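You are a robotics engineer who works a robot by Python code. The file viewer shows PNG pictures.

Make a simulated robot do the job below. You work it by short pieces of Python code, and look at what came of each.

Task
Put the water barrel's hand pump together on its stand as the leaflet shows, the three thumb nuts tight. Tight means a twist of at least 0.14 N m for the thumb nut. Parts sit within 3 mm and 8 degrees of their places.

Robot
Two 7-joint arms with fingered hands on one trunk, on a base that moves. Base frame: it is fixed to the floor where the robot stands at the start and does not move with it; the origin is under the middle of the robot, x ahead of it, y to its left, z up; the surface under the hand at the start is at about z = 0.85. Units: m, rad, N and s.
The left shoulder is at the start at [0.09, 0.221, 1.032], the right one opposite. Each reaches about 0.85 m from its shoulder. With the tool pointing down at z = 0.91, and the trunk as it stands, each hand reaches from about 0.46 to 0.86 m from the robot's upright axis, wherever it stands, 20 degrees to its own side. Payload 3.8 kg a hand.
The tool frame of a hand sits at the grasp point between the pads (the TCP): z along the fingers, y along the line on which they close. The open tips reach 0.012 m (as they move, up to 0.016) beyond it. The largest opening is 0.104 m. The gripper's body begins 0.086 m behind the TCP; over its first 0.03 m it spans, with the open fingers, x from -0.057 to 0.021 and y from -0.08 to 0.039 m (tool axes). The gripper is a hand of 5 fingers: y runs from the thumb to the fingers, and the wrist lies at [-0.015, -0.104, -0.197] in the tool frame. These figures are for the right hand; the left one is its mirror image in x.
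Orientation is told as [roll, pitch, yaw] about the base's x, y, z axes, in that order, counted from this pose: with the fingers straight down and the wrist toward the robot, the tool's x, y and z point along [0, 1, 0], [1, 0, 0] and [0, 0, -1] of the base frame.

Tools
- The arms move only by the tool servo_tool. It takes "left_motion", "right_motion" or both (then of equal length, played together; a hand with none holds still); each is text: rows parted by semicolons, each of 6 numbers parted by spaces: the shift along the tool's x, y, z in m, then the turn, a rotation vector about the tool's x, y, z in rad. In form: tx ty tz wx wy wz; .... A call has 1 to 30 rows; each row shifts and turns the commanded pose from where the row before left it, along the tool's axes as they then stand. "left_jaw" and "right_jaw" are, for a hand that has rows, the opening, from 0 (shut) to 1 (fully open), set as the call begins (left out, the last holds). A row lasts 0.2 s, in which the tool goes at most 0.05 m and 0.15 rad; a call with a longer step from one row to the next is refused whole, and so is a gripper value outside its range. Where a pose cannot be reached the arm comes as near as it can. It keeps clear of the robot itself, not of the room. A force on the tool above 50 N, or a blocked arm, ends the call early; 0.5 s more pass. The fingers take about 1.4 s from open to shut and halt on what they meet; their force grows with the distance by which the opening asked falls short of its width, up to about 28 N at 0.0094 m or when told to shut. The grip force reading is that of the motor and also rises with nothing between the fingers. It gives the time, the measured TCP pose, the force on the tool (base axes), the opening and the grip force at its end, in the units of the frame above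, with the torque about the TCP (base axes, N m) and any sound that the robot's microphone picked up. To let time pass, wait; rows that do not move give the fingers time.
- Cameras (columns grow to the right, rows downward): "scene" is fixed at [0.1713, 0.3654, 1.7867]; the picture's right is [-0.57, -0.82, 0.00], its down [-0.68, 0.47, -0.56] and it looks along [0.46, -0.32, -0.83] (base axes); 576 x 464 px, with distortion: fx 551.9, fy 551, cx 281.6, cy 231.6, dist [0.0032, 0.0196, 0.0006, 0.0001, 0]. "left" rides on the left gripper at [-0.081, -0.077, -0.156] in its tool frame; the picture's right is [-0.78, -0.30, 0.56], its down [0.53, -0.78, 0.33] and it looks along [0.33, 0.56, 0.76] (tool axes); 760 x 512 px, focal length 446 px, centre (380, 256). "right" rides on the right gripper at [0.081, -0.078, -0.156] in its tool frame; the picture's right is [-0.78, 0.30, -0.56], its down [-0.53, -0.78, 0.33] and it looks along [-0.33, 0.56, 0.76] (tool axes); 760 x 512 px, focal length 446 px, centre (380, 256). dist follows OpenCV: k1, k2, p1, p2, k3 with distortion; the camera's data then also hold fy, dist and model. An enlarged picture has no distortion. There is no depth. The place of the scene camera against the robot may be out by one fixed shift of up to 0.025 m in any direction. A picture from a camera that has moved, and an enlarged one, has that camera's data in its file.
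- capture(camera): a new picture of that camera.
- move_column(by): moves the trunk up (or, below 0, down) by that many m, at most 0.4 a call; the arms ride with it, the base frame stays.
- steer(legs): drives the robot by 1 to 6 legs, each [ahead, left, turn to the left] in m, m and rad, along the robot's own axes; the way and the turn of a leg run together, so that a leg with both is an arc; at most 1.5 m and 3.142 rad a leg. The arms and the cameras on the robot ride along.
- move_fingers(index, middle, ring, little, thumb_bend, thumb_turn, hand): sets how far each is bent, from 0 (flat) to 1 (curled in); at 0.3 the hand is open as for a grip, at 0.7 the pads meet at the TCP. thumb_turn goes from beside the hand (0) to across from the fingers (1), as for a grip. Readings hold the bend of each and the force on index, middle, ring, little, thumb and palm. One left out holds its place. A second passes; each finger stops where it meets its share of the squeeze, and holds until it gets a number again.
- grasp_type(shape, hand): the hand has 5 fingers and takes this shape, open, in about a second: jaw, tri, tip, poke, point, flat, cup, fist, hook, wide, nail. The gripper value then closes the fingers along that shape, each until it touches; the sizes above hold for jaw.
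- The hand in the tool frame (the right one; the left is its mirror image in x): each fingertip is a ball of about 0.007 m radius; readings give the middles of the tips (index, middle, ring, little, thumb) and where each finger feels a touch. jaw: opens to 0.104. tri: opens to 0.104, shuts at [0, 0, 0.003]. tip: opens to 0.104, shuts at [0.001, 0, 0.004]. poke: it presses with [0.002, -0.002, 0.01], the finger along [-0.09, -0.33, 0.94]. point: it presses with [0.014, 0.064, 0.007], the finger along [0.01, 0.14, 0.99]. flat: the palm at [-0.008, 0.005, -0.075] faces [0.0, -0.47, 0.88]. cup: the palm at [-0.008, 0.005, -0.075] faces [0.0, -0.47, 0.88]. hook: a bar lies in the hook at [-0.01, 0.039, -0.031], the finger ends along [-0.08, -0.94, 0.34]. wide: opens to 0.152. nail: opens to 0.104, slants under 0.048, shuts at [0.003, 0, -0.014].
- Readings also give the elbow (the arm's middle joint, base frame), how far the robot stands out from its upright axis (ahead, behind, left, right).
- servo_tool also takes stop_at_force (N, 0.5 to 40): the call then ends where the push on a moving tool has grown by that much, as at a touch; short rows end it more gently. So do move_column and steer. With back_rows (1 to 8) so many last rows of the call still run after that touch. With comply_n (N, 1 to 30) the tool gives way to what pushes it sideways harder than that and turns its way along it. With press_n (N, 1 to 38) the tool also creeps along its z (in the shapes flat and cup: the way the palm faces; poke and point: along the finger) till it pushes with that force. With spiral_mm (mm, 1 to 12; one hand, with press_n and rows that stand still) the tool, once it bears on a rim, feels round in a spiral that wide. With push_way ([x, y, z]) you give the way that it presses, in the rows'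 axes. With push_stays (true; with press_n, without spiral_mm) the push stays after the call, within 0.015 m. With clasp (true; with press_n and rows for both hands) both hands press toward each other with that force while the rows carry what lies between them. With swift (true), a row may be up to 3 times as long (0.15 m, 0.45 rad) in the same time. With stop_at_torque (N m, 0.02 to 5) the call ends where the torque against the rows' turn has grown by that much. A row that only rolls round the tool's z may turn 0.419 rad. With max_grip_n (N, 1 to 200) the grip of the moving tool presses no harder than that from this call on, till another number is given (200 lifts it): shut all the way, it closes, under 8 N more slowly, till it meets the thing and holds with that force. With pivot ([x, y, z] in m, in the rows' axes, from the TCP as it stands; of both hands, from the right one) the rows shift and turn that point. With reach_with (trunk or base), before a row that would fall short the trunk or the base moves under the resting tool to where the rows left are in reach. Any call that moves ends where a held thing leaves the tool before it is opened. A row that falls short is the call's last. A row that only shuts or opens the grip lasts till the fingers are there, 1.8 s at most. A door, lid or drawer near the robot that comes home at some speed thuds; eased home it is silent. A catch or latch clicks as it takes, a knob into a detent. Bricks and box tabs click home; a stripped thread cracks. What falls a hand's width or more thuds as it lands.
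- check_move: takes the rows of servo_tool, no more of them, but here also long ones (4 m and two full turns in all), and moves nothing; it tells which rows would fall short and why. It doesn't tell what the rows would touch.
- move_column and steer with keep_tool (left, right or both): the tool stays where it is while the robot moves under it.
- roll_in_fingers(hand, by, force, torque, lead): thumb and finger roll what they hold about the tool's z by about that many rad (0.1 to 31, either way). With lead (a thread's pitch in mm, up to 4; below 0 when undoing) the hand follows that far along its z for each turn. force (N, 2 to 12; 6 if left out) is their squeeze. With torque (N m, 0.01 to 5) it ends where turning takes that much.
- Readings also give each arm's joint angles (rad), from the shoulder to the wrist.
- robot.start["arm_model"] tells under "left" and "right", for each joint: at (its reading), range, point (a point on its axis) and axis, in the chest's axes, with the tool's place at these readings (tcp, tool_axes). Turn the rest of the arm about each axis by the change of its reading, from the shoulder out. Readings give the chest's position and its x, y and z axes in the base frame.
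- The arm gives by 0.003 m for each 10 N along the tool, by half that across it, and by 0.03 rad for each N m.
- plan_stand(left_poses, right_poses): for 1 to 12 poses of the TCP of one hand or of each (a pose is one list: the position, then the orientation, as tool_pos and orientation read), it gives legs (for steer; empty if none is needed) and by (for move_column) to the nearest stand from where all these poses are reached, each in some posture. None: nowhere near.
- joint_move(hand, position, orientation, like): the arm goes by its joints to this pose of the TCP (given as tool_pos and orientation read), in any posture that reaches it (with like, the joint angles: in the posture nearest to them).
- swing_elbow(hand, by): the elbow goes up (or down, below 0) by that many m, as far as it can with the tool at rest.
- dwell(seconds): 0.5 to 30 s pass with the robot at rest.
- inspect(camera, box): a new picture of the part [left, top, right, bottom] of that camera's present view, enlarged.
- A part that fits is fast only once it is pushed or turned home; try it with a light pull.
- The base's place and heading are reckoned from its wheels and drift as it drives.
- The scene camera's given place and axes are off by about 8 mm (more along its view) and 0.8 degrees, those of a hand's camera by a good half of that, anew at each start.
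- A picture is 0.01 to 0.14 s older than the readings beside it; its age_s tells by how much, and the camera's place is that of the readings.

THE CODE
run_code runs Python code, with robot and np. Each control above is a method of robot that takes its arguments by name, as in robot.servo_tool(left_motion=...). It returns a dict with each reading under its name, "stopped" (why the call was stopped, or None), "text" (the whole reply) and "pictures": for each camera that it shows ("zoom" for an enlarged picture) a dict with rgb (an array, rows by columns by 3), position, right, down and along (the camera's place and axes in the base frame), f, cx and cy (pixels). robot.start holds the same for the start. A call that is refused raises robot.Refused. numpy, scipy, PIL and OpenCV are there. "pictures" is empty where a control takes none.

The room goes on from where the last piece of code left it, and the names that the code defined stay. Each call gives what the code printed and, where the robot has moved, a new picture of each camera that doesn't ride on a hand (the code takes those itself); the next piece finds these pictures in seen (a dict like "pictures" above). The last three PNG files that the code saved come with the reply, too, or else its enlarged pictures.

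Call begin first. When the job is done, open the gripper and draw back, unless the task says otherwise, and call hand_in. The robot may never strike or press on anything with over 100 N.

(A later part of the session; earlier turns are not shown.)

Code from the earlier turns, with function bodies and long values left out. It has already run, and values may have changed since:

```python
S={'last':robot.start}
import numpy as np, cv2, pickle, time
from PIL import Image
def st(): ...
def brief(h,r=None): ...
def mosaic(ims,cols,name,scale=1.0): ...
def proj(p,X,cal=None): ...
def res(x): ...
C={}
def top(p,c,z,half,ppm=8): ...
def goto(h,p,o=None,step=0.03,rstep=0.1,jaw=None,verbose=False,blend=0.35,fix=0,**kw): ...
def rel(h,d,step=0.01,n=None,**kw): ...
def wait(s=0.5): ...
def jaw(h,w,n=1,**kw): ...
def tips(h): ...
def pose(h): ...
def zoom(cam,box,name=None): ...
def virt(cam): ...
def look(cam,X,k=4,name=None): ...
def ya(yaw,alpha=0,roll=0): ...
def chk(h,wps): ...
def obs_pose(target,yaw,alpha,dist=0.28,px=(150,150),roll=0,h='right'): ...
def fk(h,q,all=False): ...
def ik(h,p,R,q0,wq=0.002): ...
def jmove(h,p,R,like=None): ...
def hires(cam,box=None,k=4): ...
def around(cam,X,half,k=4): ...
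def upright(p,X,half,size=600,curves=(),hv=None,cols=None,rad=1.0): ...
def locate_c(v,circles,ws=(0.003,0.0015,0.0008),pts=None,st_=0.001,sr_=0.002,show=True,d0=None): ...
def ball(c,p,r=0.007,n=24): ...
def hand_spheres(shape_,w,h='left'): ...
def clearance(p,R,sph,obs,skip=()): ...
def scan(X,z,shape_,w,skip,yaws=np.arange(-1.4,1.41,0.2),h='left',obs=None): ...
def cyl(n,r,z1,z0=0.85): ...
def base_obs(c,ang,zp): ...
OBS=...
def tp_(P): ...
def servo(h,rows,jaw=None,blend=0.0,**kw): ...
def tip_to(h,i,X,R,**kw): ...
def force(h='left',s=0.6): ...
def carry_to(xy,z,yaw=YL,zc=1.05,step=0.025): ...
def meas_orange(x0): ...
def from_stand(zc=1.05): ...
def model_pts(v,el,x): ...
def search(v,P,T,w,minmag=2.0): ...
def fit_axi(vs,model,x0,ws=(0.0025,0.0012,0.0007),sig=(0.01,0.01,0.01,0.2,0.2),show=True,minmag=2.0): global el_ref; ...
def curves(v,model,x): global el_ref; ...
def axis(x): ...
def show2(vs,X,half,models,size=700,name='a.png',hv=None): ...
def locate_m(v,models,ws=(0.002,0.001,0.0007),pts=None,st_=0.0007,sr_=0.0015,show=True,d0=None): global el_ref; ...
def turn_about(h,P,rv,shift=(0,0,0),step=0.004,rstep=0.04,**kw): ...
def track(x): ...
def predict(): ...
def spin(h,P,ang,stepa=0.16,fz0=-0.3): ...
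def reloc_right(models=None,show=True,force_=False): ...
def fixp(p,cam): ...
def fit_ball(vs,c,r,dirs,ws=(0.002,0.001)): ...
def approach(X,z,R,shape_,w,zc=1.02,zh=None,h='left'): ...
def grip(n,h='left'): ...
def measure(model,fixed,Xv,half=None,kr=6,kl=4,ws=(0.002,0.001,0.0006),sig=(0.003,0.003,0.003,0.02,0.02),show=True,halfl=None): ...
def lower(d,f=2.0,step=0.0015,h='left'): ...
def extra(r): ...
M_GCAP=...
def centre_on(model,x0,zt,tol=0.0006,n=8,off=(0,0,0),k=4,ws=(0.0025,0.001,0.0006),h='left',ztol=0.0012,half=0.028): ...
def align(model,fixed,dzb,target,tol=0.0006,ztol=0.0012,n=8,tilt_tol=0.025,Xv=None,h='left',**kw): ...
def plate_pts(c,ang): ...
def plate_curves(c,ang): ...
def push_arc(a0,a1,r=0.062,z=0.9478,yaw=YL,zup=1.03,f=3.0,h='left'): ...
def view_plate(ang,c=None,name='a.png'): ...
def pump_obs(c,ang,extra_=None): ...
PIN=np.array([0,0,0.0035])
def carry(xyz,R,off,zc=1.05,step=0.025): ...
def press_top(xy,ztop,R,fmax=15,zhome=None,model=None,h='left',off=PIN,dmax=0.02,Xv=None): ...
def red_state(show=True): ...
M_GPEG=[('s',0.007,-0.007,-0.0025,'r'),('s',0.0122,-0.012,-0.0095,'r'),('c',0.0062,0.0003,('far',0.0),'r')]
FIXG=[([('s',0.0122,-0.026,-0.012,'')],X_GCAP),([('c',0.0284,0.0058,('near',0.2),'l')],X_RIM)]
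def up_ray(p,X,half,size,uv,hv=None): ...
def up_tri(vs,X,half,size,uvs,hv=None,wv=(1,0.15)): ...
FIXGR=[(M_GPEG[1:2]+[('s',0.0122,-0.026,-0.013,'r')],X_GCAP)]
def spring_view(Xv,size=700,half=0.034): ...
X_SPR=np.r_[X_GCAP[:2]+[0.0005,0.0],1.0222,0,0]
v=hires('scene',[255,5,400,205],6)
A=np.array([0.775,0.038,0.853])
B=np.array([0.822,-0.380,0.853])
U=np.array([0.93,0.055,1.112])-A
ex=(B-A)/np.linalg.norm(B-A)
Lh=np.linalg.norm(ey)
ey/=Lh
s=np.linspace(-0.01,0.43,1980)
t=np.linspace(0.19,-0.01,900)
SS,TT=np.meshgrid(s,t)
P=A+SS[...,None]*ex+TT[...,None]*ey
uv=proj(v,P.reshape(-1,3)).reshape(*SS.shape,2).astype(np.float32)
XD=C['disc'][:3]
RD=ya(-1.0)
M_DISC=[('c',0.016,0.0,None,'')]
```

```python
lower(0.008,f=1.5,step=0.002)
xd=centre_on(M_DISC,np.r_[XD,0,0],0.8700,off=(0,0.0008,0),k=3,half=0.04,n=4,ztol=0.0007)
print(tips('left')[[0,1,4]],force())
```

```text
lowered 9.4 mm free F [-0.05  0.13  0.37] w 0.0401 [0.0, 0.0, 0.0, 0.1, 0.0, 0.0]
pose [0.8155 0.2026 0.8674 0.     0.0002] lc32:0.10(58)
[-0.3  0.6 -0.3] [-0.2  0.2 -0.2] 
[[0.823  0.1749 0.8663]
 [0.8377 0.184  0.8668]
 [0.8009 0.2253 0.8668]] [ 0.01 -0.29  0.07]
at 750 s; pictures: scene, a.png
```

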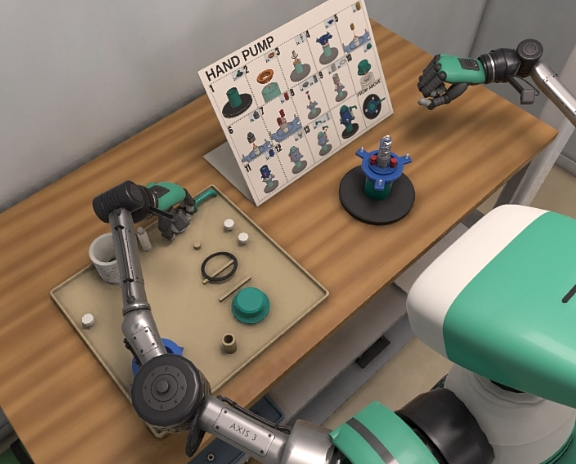

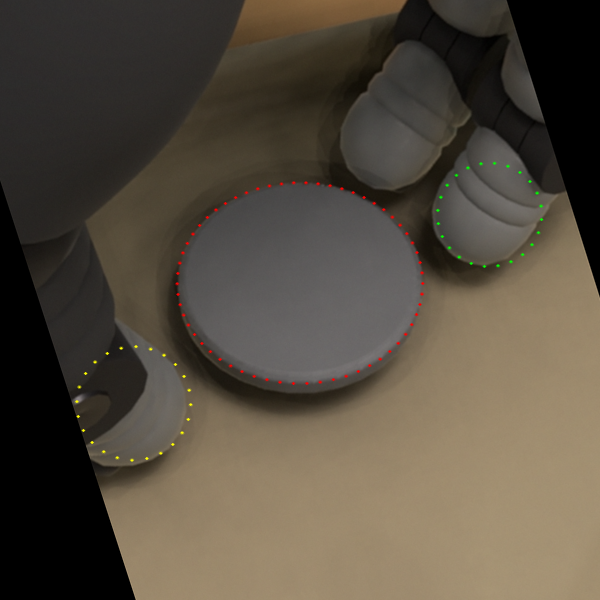

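```python
grip(4)
v1=look('left',XD,3)
r=rel('left',[0,0,0.012],step=0.002,stop_at_force=3);wait();print(brief('left'))
p,R=pose('left');v2=look('left',p,3)
x=fit_axi([v2],M_DISC,np.r_[p+R@[0,0.0008,0.002],0,0],sig=(0.002,0.002,0.001,0.05,0.05))
mosaic([upright(v1,XD,0.04,600),upright(v2,p,0.04,600,curves(v2,M_DISC,x))],2,'a.png')
print(R.T@(x[:3]-p))
```

```text
left pos [0.8175 0.2002 0.8702] rpy [ 0.002 -0.002 -1.002] F [0.1, 0.5, 0.2] T [-0.01, 0.0, 0.02] w 0.0270 grip 3.7 ff [1.8, 2.4, 0.0, 0.0, 3.8, 0.1] stop=None tips [[-8.8, 19.6, 4.1], [8.6, 18.6, 4.6], [-0.8, -22.4, 3.6]] F [0.21, 0.01, -0.24]
left pos [0.8169 0.1998 0.8802] rpy [ 0.002 -0.002 -1.002] F [1.3, 0.1, -0.8] T [0.01, -0.04, 0.06] w 0.0269 grip 3.4 ff [1.7, 2.2, 0.0, 0.1, 3.8, 0.0] stop=None
pose [ 0.8152  0.2018  0.8782  0.0416 -0.0457] lc32:0.10(49)
[-0.0002  0.0002  0.002 ]
at 755 s; pictures: scene, a.png
```

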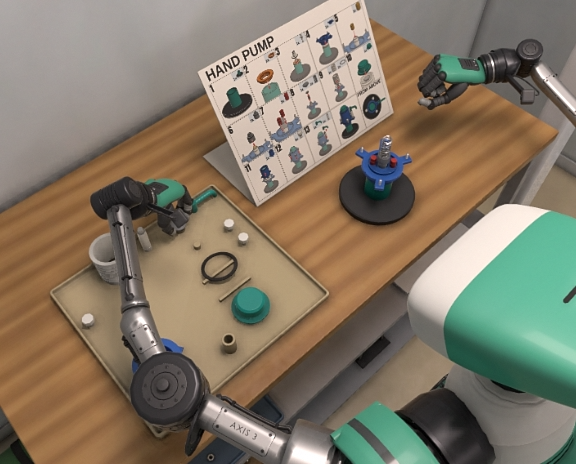

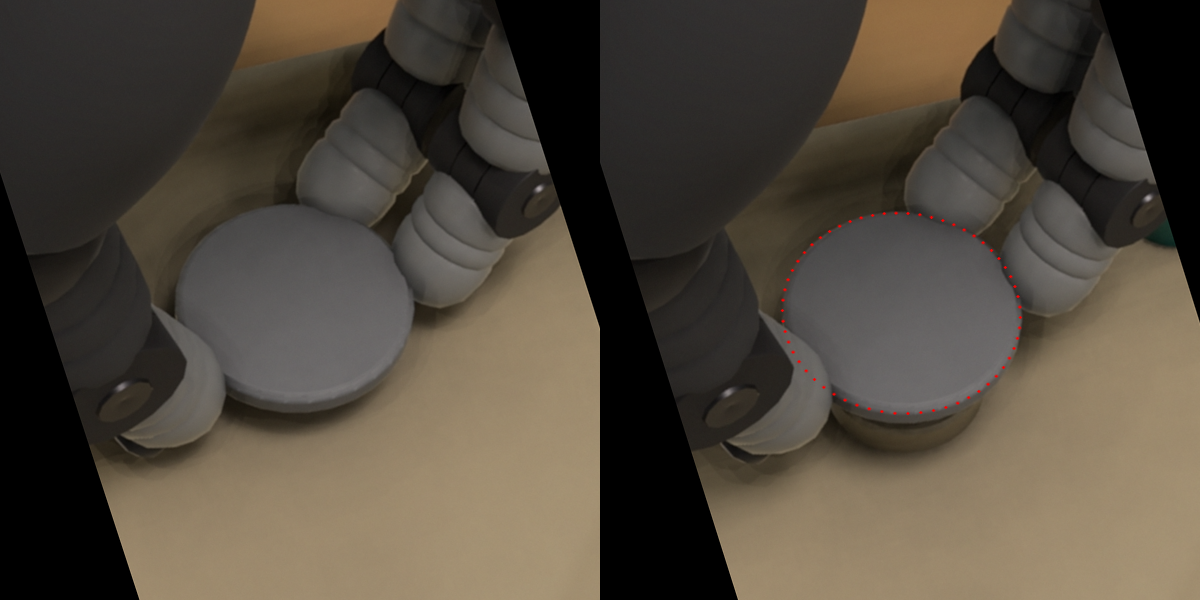

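```python
OBS.pop('disc');OBS['discsock']=[(0.8148,0.2016,0.013,0.85,0.865)]
rel('left',[0,0,0.02],step=0.005)
r=carry([X_SPR[0],X_SPR[1],1.046],ya(-0.6),[0,0,0.002],zc=1.075)
reloc_right()
Xv=np.array([X_SPR[0],X_SPR[1],1.03])
vr=around('right',Xv,0.035,5);vl=around('left',Xv,0.03,4)
mosaic([upright(vr,Xv,0.04,900),upright(vl,Xv,0.04,900)],2,'a.png')
import inspect
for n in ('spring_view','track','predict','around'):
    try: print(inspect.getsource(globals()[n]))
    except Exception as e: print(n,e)
print(M_GCAP,M_GPEG,FIXG,FIXGR,X_SPR)
```

```text
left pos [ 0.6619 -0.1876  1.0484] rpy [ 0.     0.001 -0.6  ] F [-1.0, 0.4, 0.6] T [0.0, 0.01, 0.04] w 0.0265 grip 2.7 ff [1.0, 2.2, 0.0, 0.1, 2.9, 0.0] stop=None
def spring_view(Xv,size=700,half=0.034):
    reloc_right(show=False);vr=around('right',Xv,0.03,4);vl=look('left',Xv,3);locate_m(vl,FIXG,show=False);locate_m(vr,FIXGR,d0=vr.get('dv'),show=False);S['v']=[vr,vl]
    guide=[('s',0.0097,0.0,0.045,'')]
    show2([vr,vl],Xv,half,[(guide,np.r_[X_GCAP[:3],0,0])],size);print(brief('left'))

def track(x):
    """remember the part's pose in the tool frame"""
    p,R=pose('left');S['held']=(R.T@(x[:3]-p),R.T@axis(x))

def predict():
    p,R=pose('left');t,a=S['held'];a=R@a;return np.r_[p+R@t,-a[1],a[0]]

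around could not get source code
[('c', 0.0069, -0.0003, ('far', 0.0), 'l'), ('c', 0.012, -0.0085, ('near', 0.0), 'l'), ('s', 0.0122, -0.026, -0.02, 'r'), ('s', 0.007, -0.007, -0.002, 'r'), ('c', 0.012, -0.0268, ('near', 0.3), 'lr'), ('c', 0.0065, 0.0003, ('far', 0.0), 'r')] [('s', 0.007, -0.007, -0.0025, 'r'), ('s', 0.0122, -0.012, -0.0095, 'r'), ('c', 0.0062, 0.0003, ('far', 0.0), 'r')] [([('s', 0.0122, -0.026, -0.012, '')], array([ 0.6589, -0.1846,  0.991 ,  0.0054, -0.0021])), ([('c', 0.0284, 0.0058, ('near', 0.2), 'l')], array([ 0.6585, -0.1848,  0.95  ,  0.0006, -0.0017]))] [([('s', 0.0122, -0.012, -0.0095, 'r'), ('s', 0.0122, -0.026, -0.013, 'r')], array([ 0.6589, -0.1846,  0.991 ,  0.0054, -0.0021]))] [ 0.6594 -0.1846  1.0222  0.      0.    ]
at 766 s; pictures: scene, a.png
```

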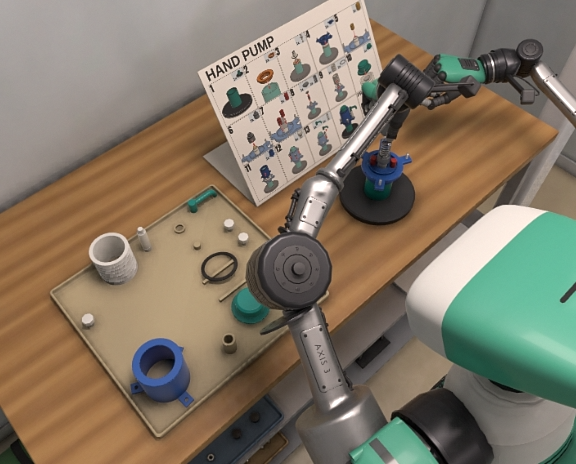

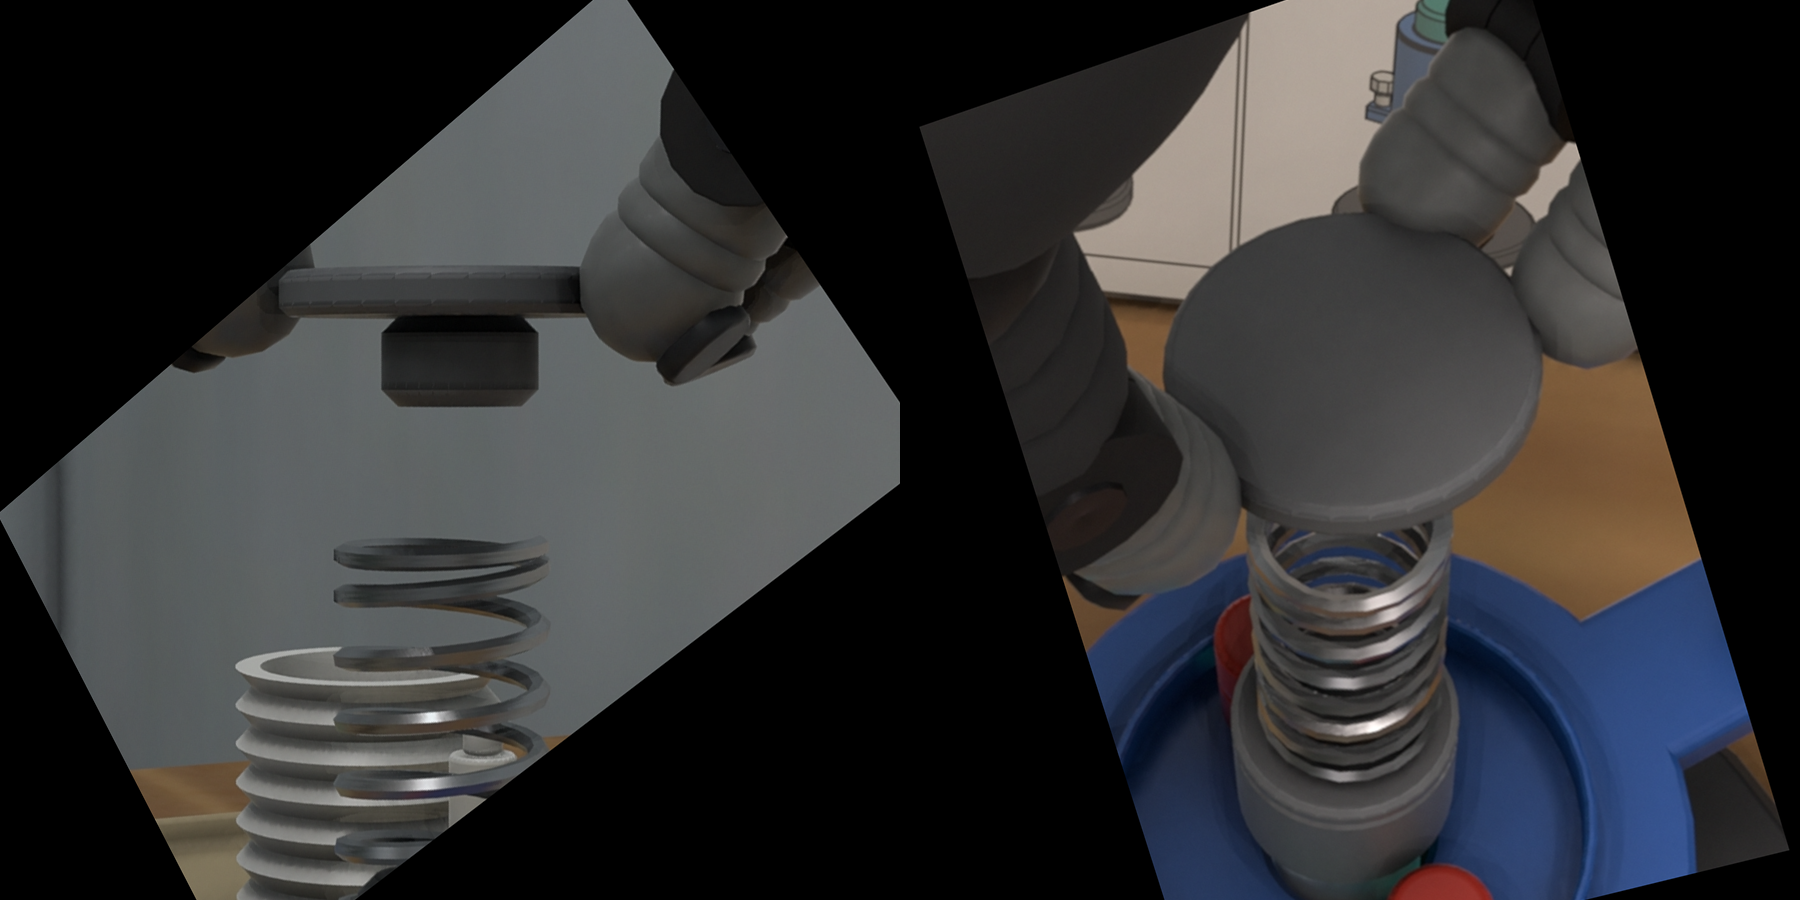

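```python
M_DISC2=[('c',0.0159,-0.0008,('far',-0.1),'l'),('s',0.007,-0.0105,-0.0062,'r'),('c',0.0056,-0.0124,('near',0.0),'r'),('c',0.0153,0.0,('far',0.5),'r'),('c',0.0153,-0.0044,('near',0.5),'r')]
M_SPRT=[('s',0.0096,-0.0016,-0.0008,'r'),('s',0.0096,-0.0105,-0.0085,'r'),('s',0.0095,-0.012,-0.002,'l')]
def disc_view(show=True):
    Xv=np.array([X_SPR[0],X_SPR[1],1.026])
    vr=look('right',Xv,5);vl=look('left',Xv,3)
    xs=fit_axi([vr,vl],M_SPRT,S['xs'],ws=(0.0015,0.0008),sig=(0.002,0.002,0.0002,0.002,0.002),show=show)
    x=fit_axi([vr,vl],M_DISC2,predict(),sig=(0.003,0.003,0.003,0.02,0.02),show=show);track(x)
    show2([vr,vl],Xv,0.026,[(M_SPRT,xs),(M_DISC2,x)],800)
    b=x[:3]-axis(x)*0.0124;e=xs[:3]-b;print('spring top - boss end mm',np.round(e*1000,1),'tilt',np.round(x[3:],3));return e
p,R=pose('left');S['held']=(np.array([0,0.0002,0.002]),np.array([0,0,-1.]));S['xs']=X_SPR.copy();S['xs'][0]-=0.0007
e=disc_view()
rel('left',[e[0],e[1],e[2]+0.004],step=0.003);wait();e=disc_view()
```

```text
pose [ 0.6585 -0.1848  1.0222  0.0001  0.0001] rs19:0.06(23) rs19:0.17(10) ls19:0.14(27)
pose [ 0.6598 -0.1861  1.0465 -0.0248  0.0031] rs14:0.12(28) rc11:0.02(30) rc31:0.07(15) rc31:0.15(17) lc32:0.22(18)
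spring top - boss end mm [ -1.3   1.6 -11.9] tilt [-0.025  0.003]
pose [ 0.6583 -0.1857  1.0222  0.0001  0.0001] rs19:0.04(23) rs19:0.27(12) ls19:0.21(25)
pose [ 0.6587 -0.184   1.0392 -0.0176 -0.0318] rs14:0.12(28) rc11:0.06(30) rc31:0.03(19) rc31:0.34(17) lc32:0.30(28)
spring top - boss end mm [-0.7 -1.5 -4.6] tilt [-0.018 -0.032]
at 767 s; pictures: scene, a.png
```

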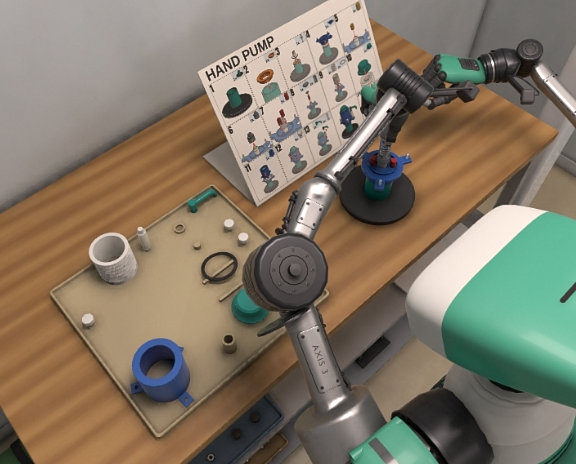

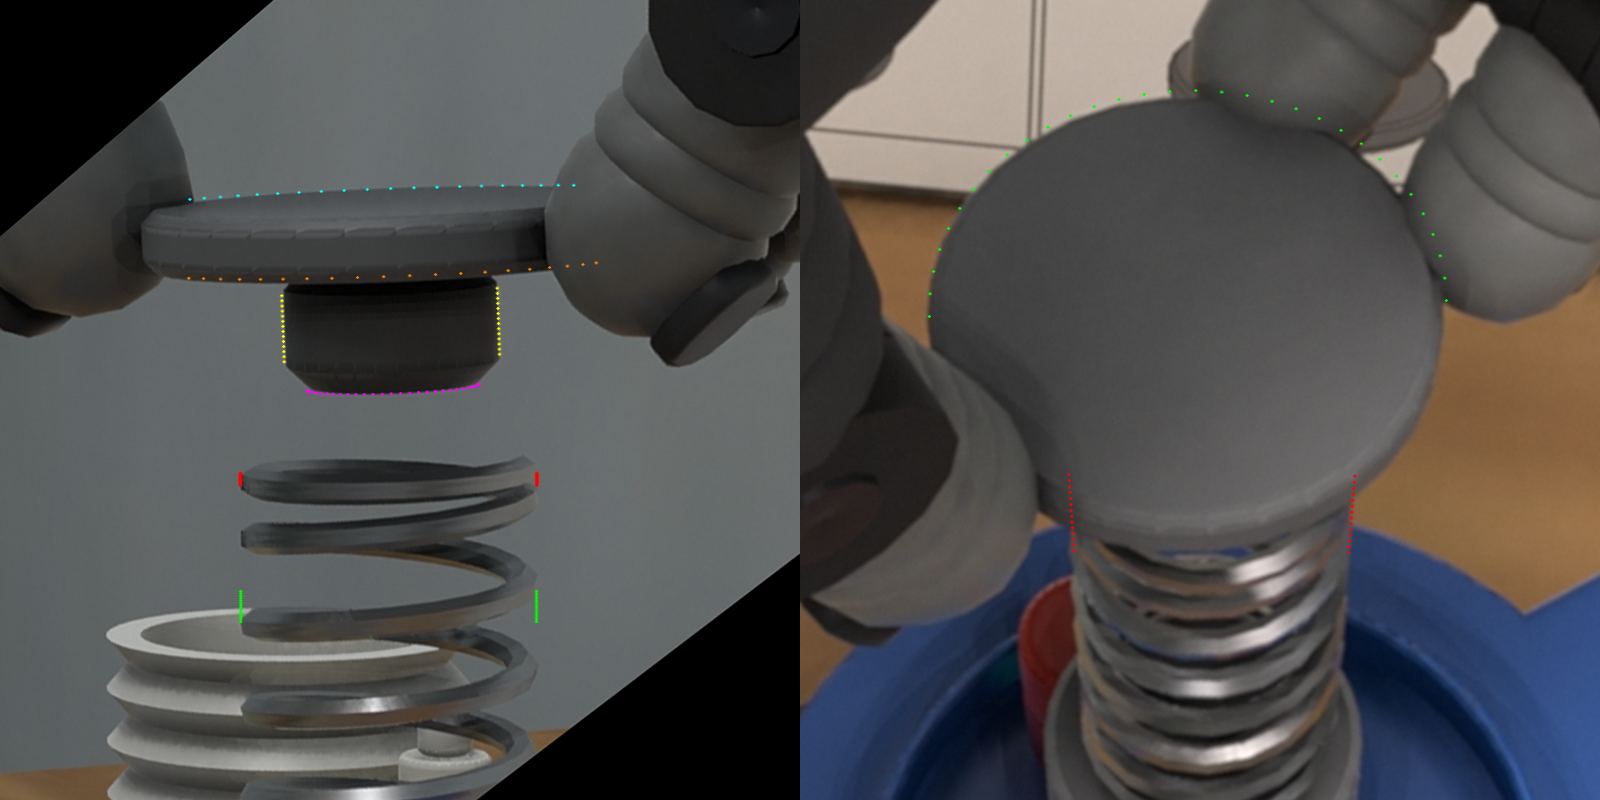

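```python
M_SPRT=[('s',0.0096,-0.0016,-0.0008,'r'),('s',0.0096,-0.0105,-0.0085,'r'),('s',0.0095,-0.024,-0.011,'l')]
rel('left',[-0.0005,-0.0013,-0.002],step=0.003);wait();e=disc_view()
for i in range(4):
    if np.linalg.norm(e[:2])<0.0006: break
    d=np.r_[e[:2],0];d*=max(0.85,0.0008/np.linalg.norm(d));rel('left',d);wait();e=disc_view(False)
```

```text
pose [ 0.6585 -0.1851  1.0222  0.      0.0002] rs19:0.07(23) rs19:0.21(10) ls19:0.07(27)
pose [ 0.6586 -0.1843  1.0375 -0.016  -0.0406] rs14:0.06(28) rc11:0.09(30) rc31:0.06(19) rc31:0.26(17) lc32:0.20(30)
spring top - boss end mm [-0.6 -0.6 -2.9] tilt [-0.016 -0.041]
spring top - boss end mm [ 0.6  0.3 -2.6] tilt [-0.021 -0.042]
spring top - boss end mm [ 0.3  0.7 -3.1] tilt [-0.021 -0.04 ]
spring top - boss end mm [ 0.4  1.6 -2.1] tilt [-0.02 -0.04]
spring top - boss end mm [-0.3 -1.8 -1.5] tilt [-0.017 -0.04 ]
at 772 s; pictures: scene, a.png
```

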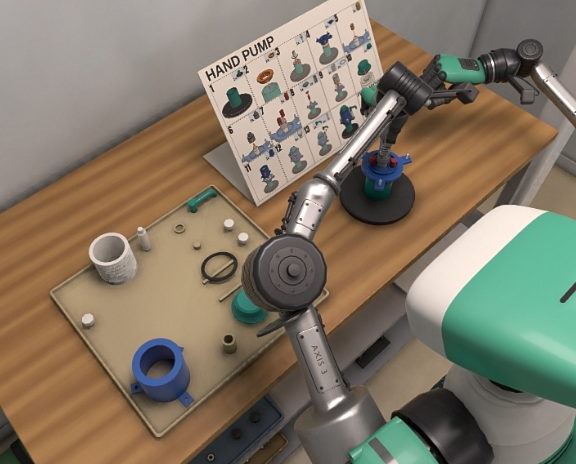

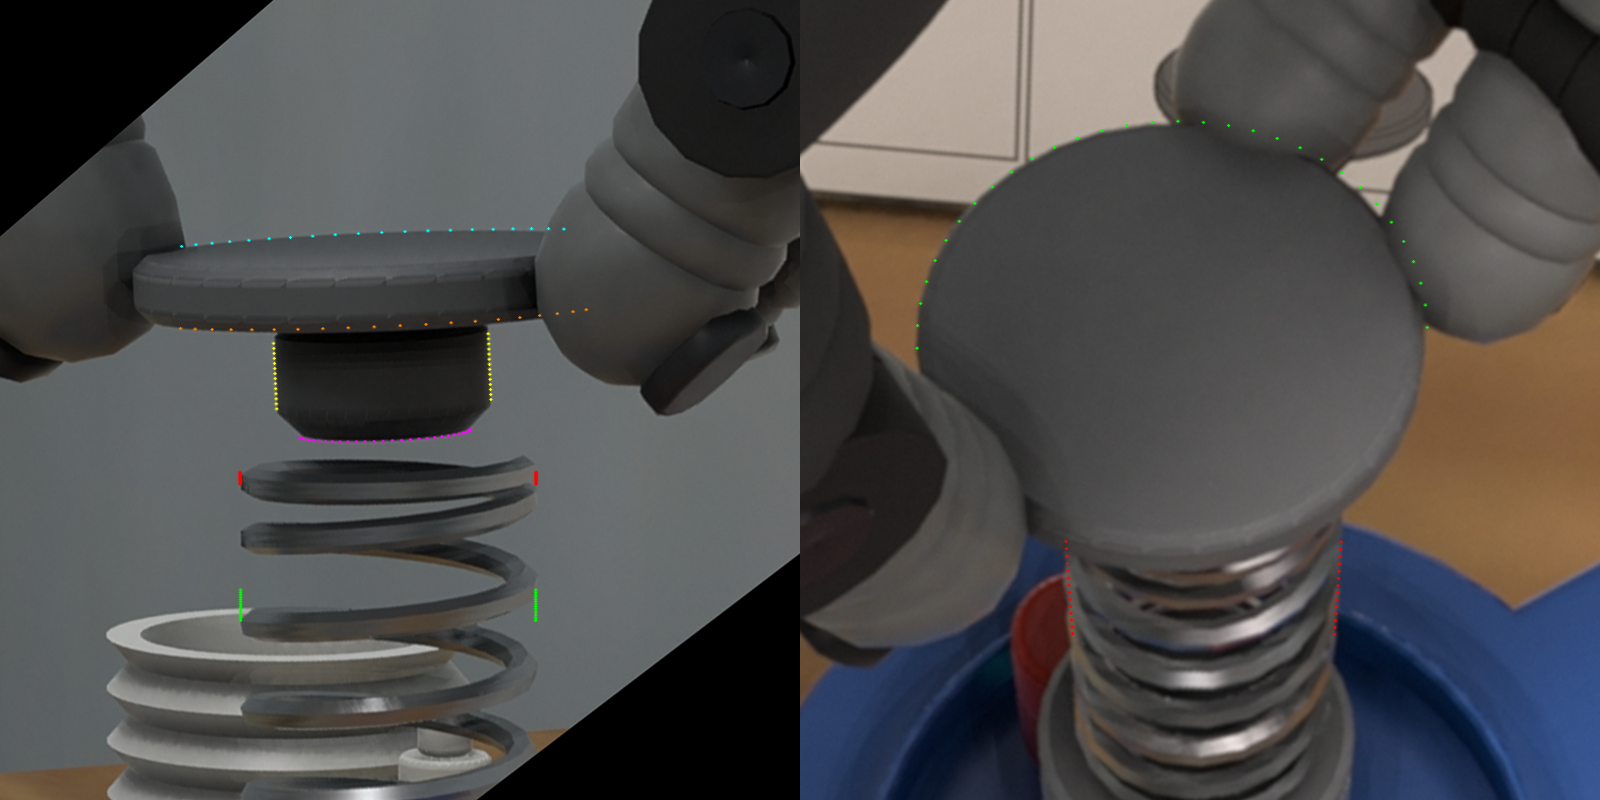

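```python
x=predict();b=x[:3]-axis(x)*0.0124
turn_about('left',b,[0.015,0.035,0],[-0.0002,-0.0011,0.0]);wait();e=disc_view(False)
d=np.r_[e[:2]*0.6,-0.004];r=rel('left',d,step=0.0015,stop_at_force=1.5);print(force());e=disc_view(False)
```

```text
spring top - boss end mm [ 0.  -0.9 -1.4] tilt [-0.007 -0.005]
[ 0.49 -0.57  0.04]
spring top - boss end mm [1.1 1.7 2.8] tilt [-0.013  0.029]
at 775 s; pictures: scene, a.png
```

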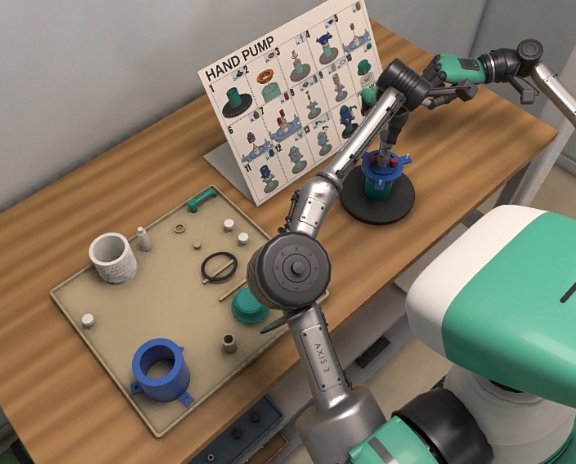

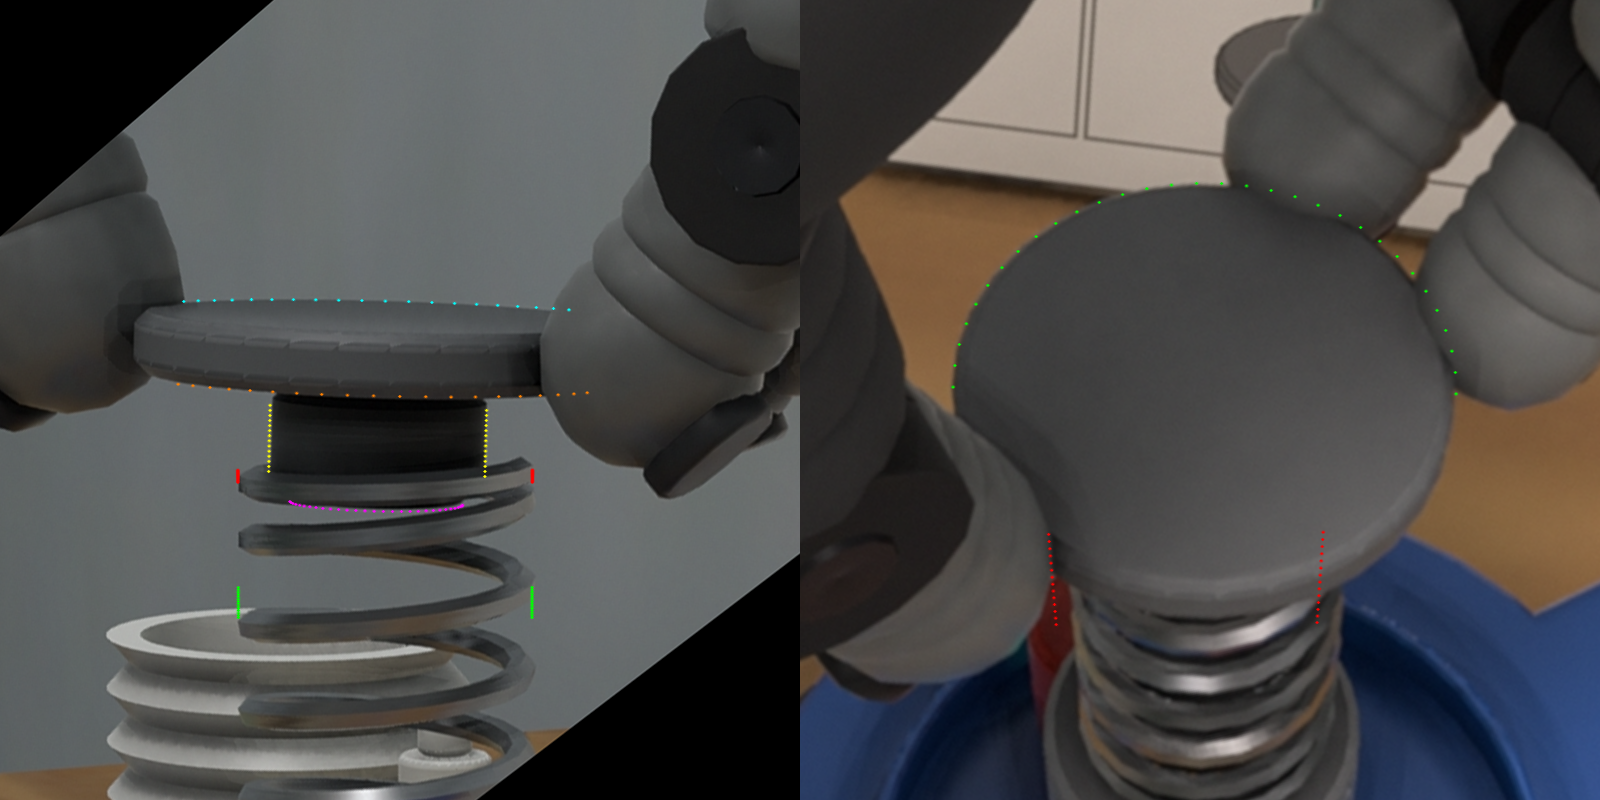

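```python
r=rel('left',[0.0004,0,-0.0045],step=0.0015,stop_at_force=1.5);print(force(),r['stopped']);e=disc_view(False)
```

```text
[-0.02  0.04  0.27] None
spring top - boss end mm [-0.2  1.8  7.1] tilt [-0.016  0.032]
at 777 s; pictures: scene, a.png
```

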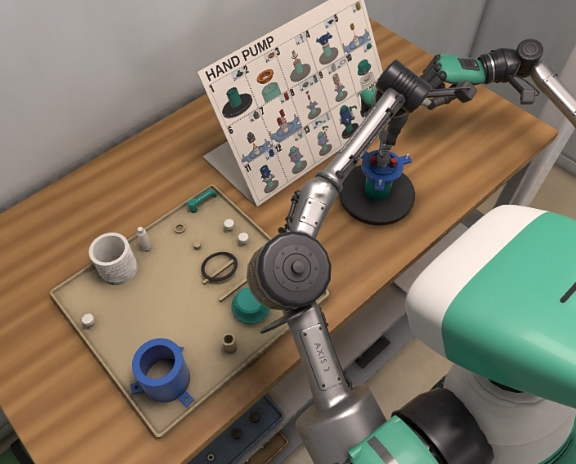

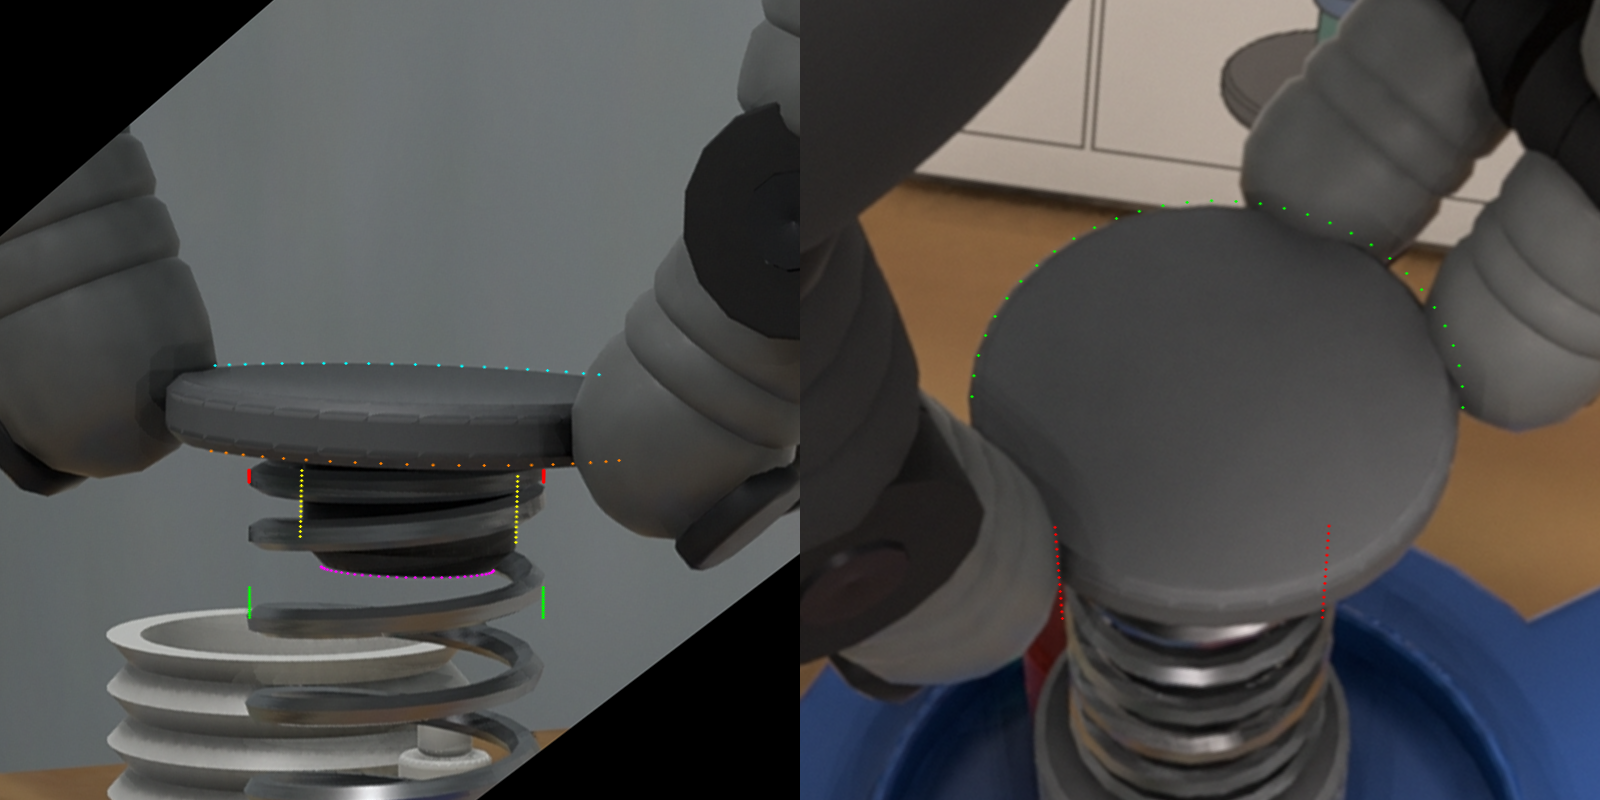

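```python
r=rel('left',[-0.0008,0.0005,-0.0007],step=0.0015);print(force())
jaw('left',0.042);wait(0.8);print(brief('left'))
rel('left',[0,0,0.025],step=0.005);wait()
Xv=np.array([X_SPR[0],X_SPR[1],1.01])
vr=around('right',Xv,0.035,4);vl=look('left',Xv,3)
locate_m(vl,FIXG,show=False);locate_m(vr,FIXGR,d0=vr.get('dv'),show=False)
X_DISC=fit_axi([vr,vl],M_DISC2,np.array([0.659,-0.1846,1.0266,0,0]),sig=(0.003,0.003,0.003,0.02,0.02))
show2([vr,vl],Xv,0.036,[(M_DISC2,X_DISC)],800)
```

```text
[0.13 0.12 0.49]
left pos [ 0.6608 -0.1874  1.0289] rpy [-0.008  0.038 -0.599] F [0.1, -0.9, -0.3] T [0.0, -0.04, -0.01] w 0.0394 grip 0.0 ff [0.0, 0.1, 0.0, 0.0, 0.1, 0.0] stop=None
pose [ 0.6591 -0.185   1.0269 -0.017   0.0058] rs14:0.49(19) rc11:0.14(30) rc31:0.06(20) rc31:0.13(18) lc32:0.04(32)
at 782 s; pictures: scene, a.png
```

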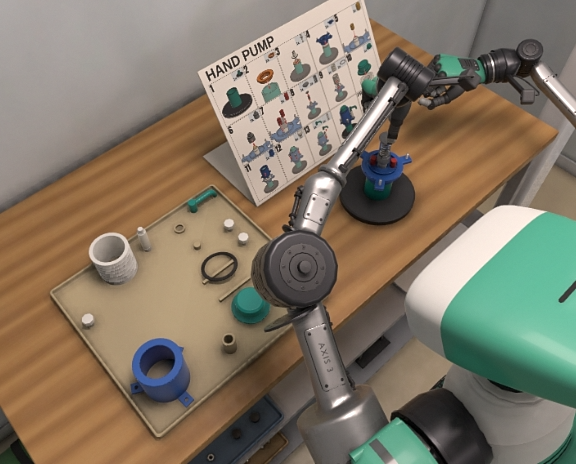

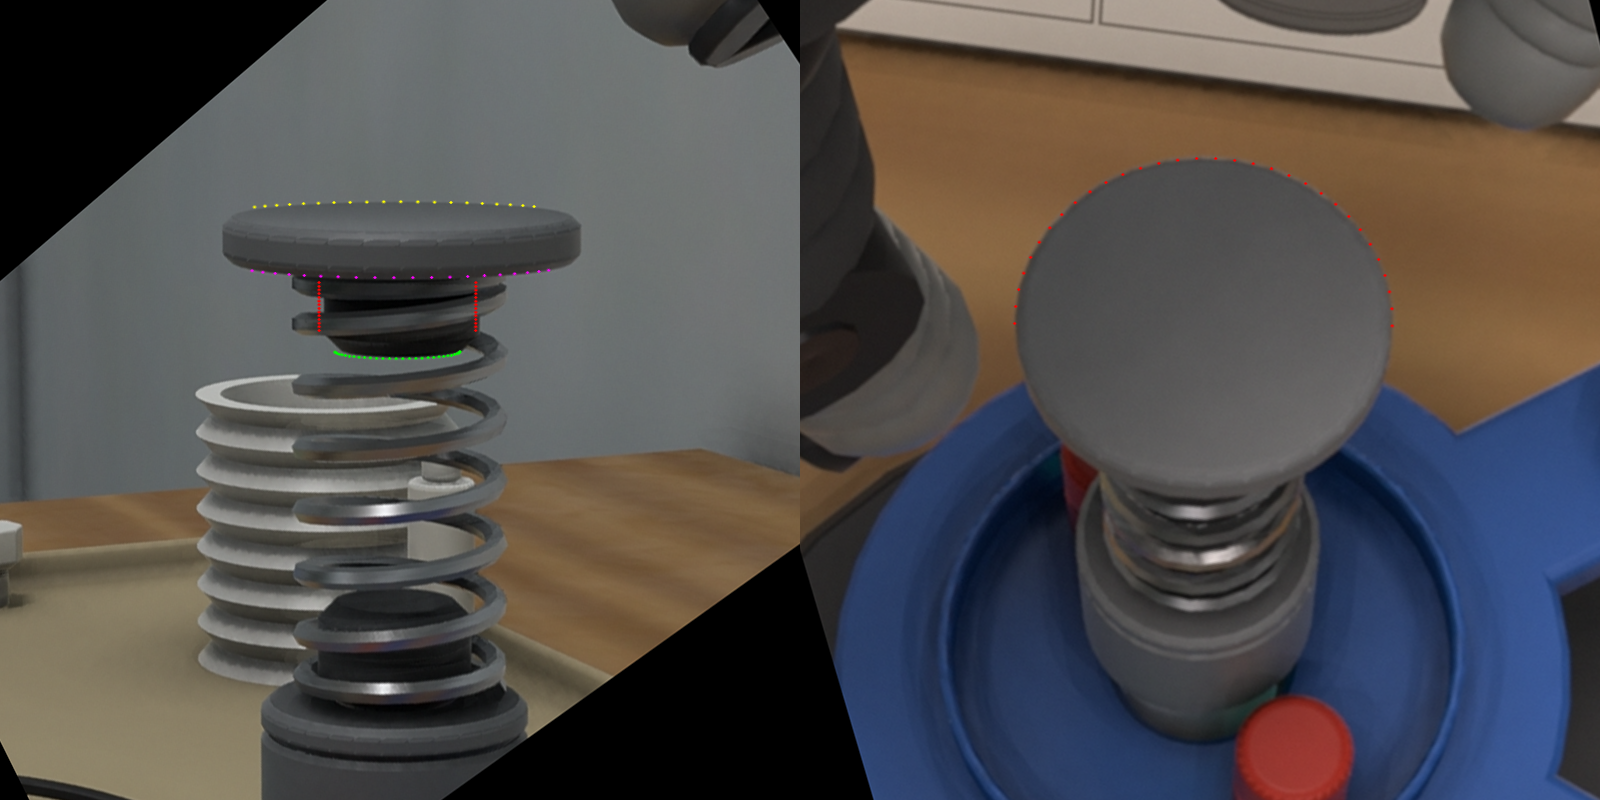

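```python
from_stand(1.08)
XO=np.array([0.6883,0.1817,0.865])
goto('left',[0.66,0.20,0.95],ya(-0.6));wait()
v1=around('left',XO-[0.02,0,0],0.07,3)
goto('left',[0.70,0.25,0.95],ya(-1.3));wait()
v2=around('left',XO-[0.02,0,0],0.07,3)
mosaic([upright(v,XO-[0.02,0,0],0.075,950) for v in (v1,v2)],2,'a.png')
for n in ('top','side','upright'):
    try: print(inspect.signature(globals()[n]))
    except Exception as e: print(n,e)
```

```text
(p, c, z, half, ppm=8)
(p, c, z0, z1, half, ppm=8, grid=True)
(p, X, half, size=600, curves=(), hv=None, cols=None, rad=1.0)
at 790 s; pictures: scene, a.png
```

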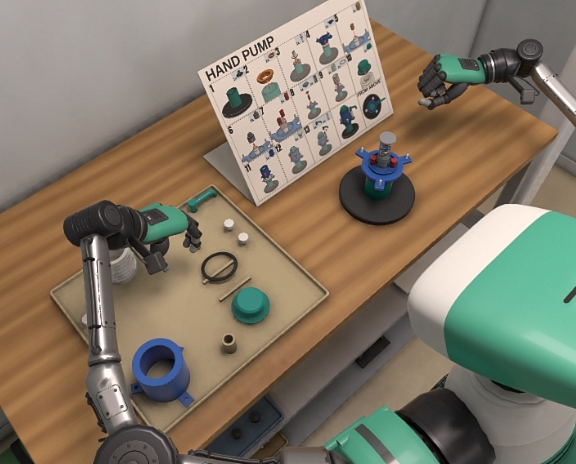

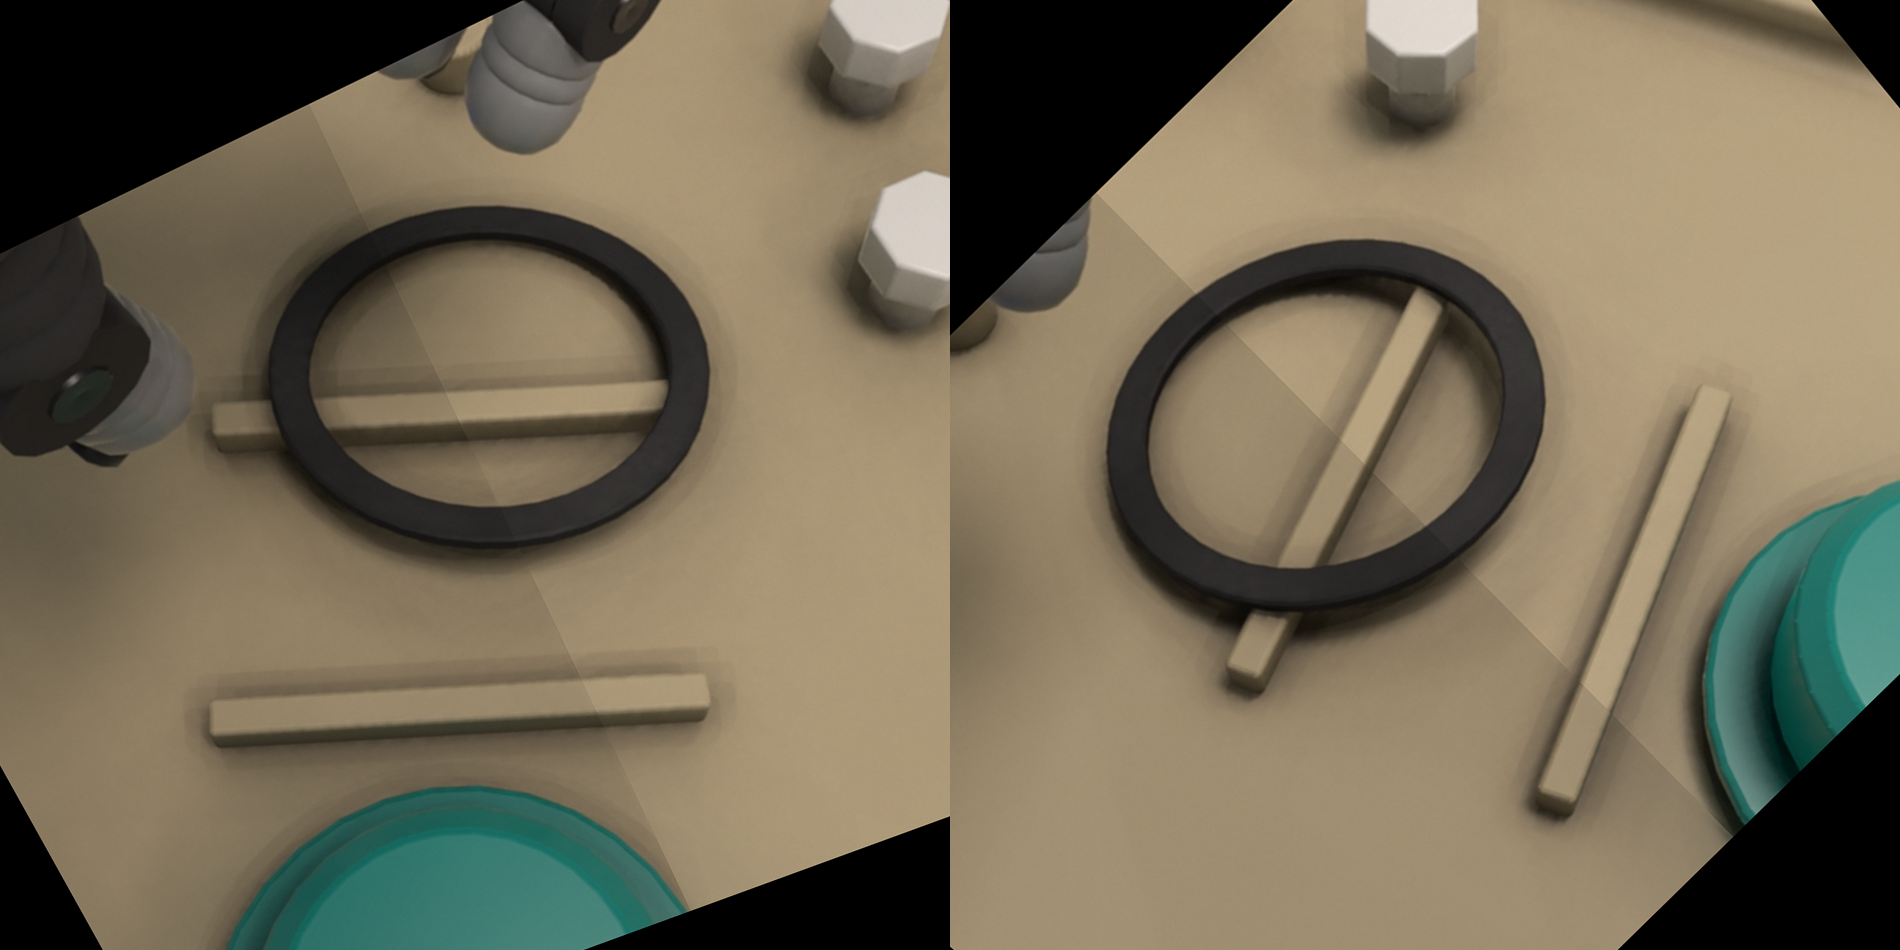

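```python
for v in (v1,v2): v['dv']=np.zeros(6)
M_OR=[('c',0.036,0.0,('far',0.1),''),('c',0.0293,0.0,('near',0.1),''),('c',0.036,-0.003,('near',0.3),''),('c',0.0293,-0.003,('far',0.3),'')]
xo=fit_axi([v1,v2],M_OR,np.array([0.6883,0.1817,0.8661,-0.024,0.18]),sig=(0.003,0.003,0.003,0.05,0.05))
Xc=XO-[0.02,0,0]
pts={'b1L':[(213,412),(1243-950,673)],'b2L':[(211,717),(1553-950,797)],'b2R':[(708,688),(1716-950,388)]}
for k,u in pts.items(): print(k,np.round(up_tri([v1,v2],Xc,0.075,950,u,wv=(1,1)),4))
mosaic([upright(v,Xc,0.075,950,curves(v,M_OR,xo)) for v in (v1,v2)],2,'a.png')
mosaic([top(v,Xc,0.862,0.07,6) for v in (v1,v2)],2,'b.png')
```

```text
pose [ 0.688   0.1808  0.8668 -0.0145  0.2057] lc72:0.08(28) lc59:0.06(27) lc72:0.41(5) lc59:0.24(8) lc72:0.08(28) lc59:0.09(28) lc72:0.49(5) lc59:0.41(13)
b1L [0.6747 0.2244 0.8661]
b2L [0.6258 0.2175 0.864 ]
b2R [0.6356 0.1443 0.8658]
at 790 s; pictures: a.png, b.png
```

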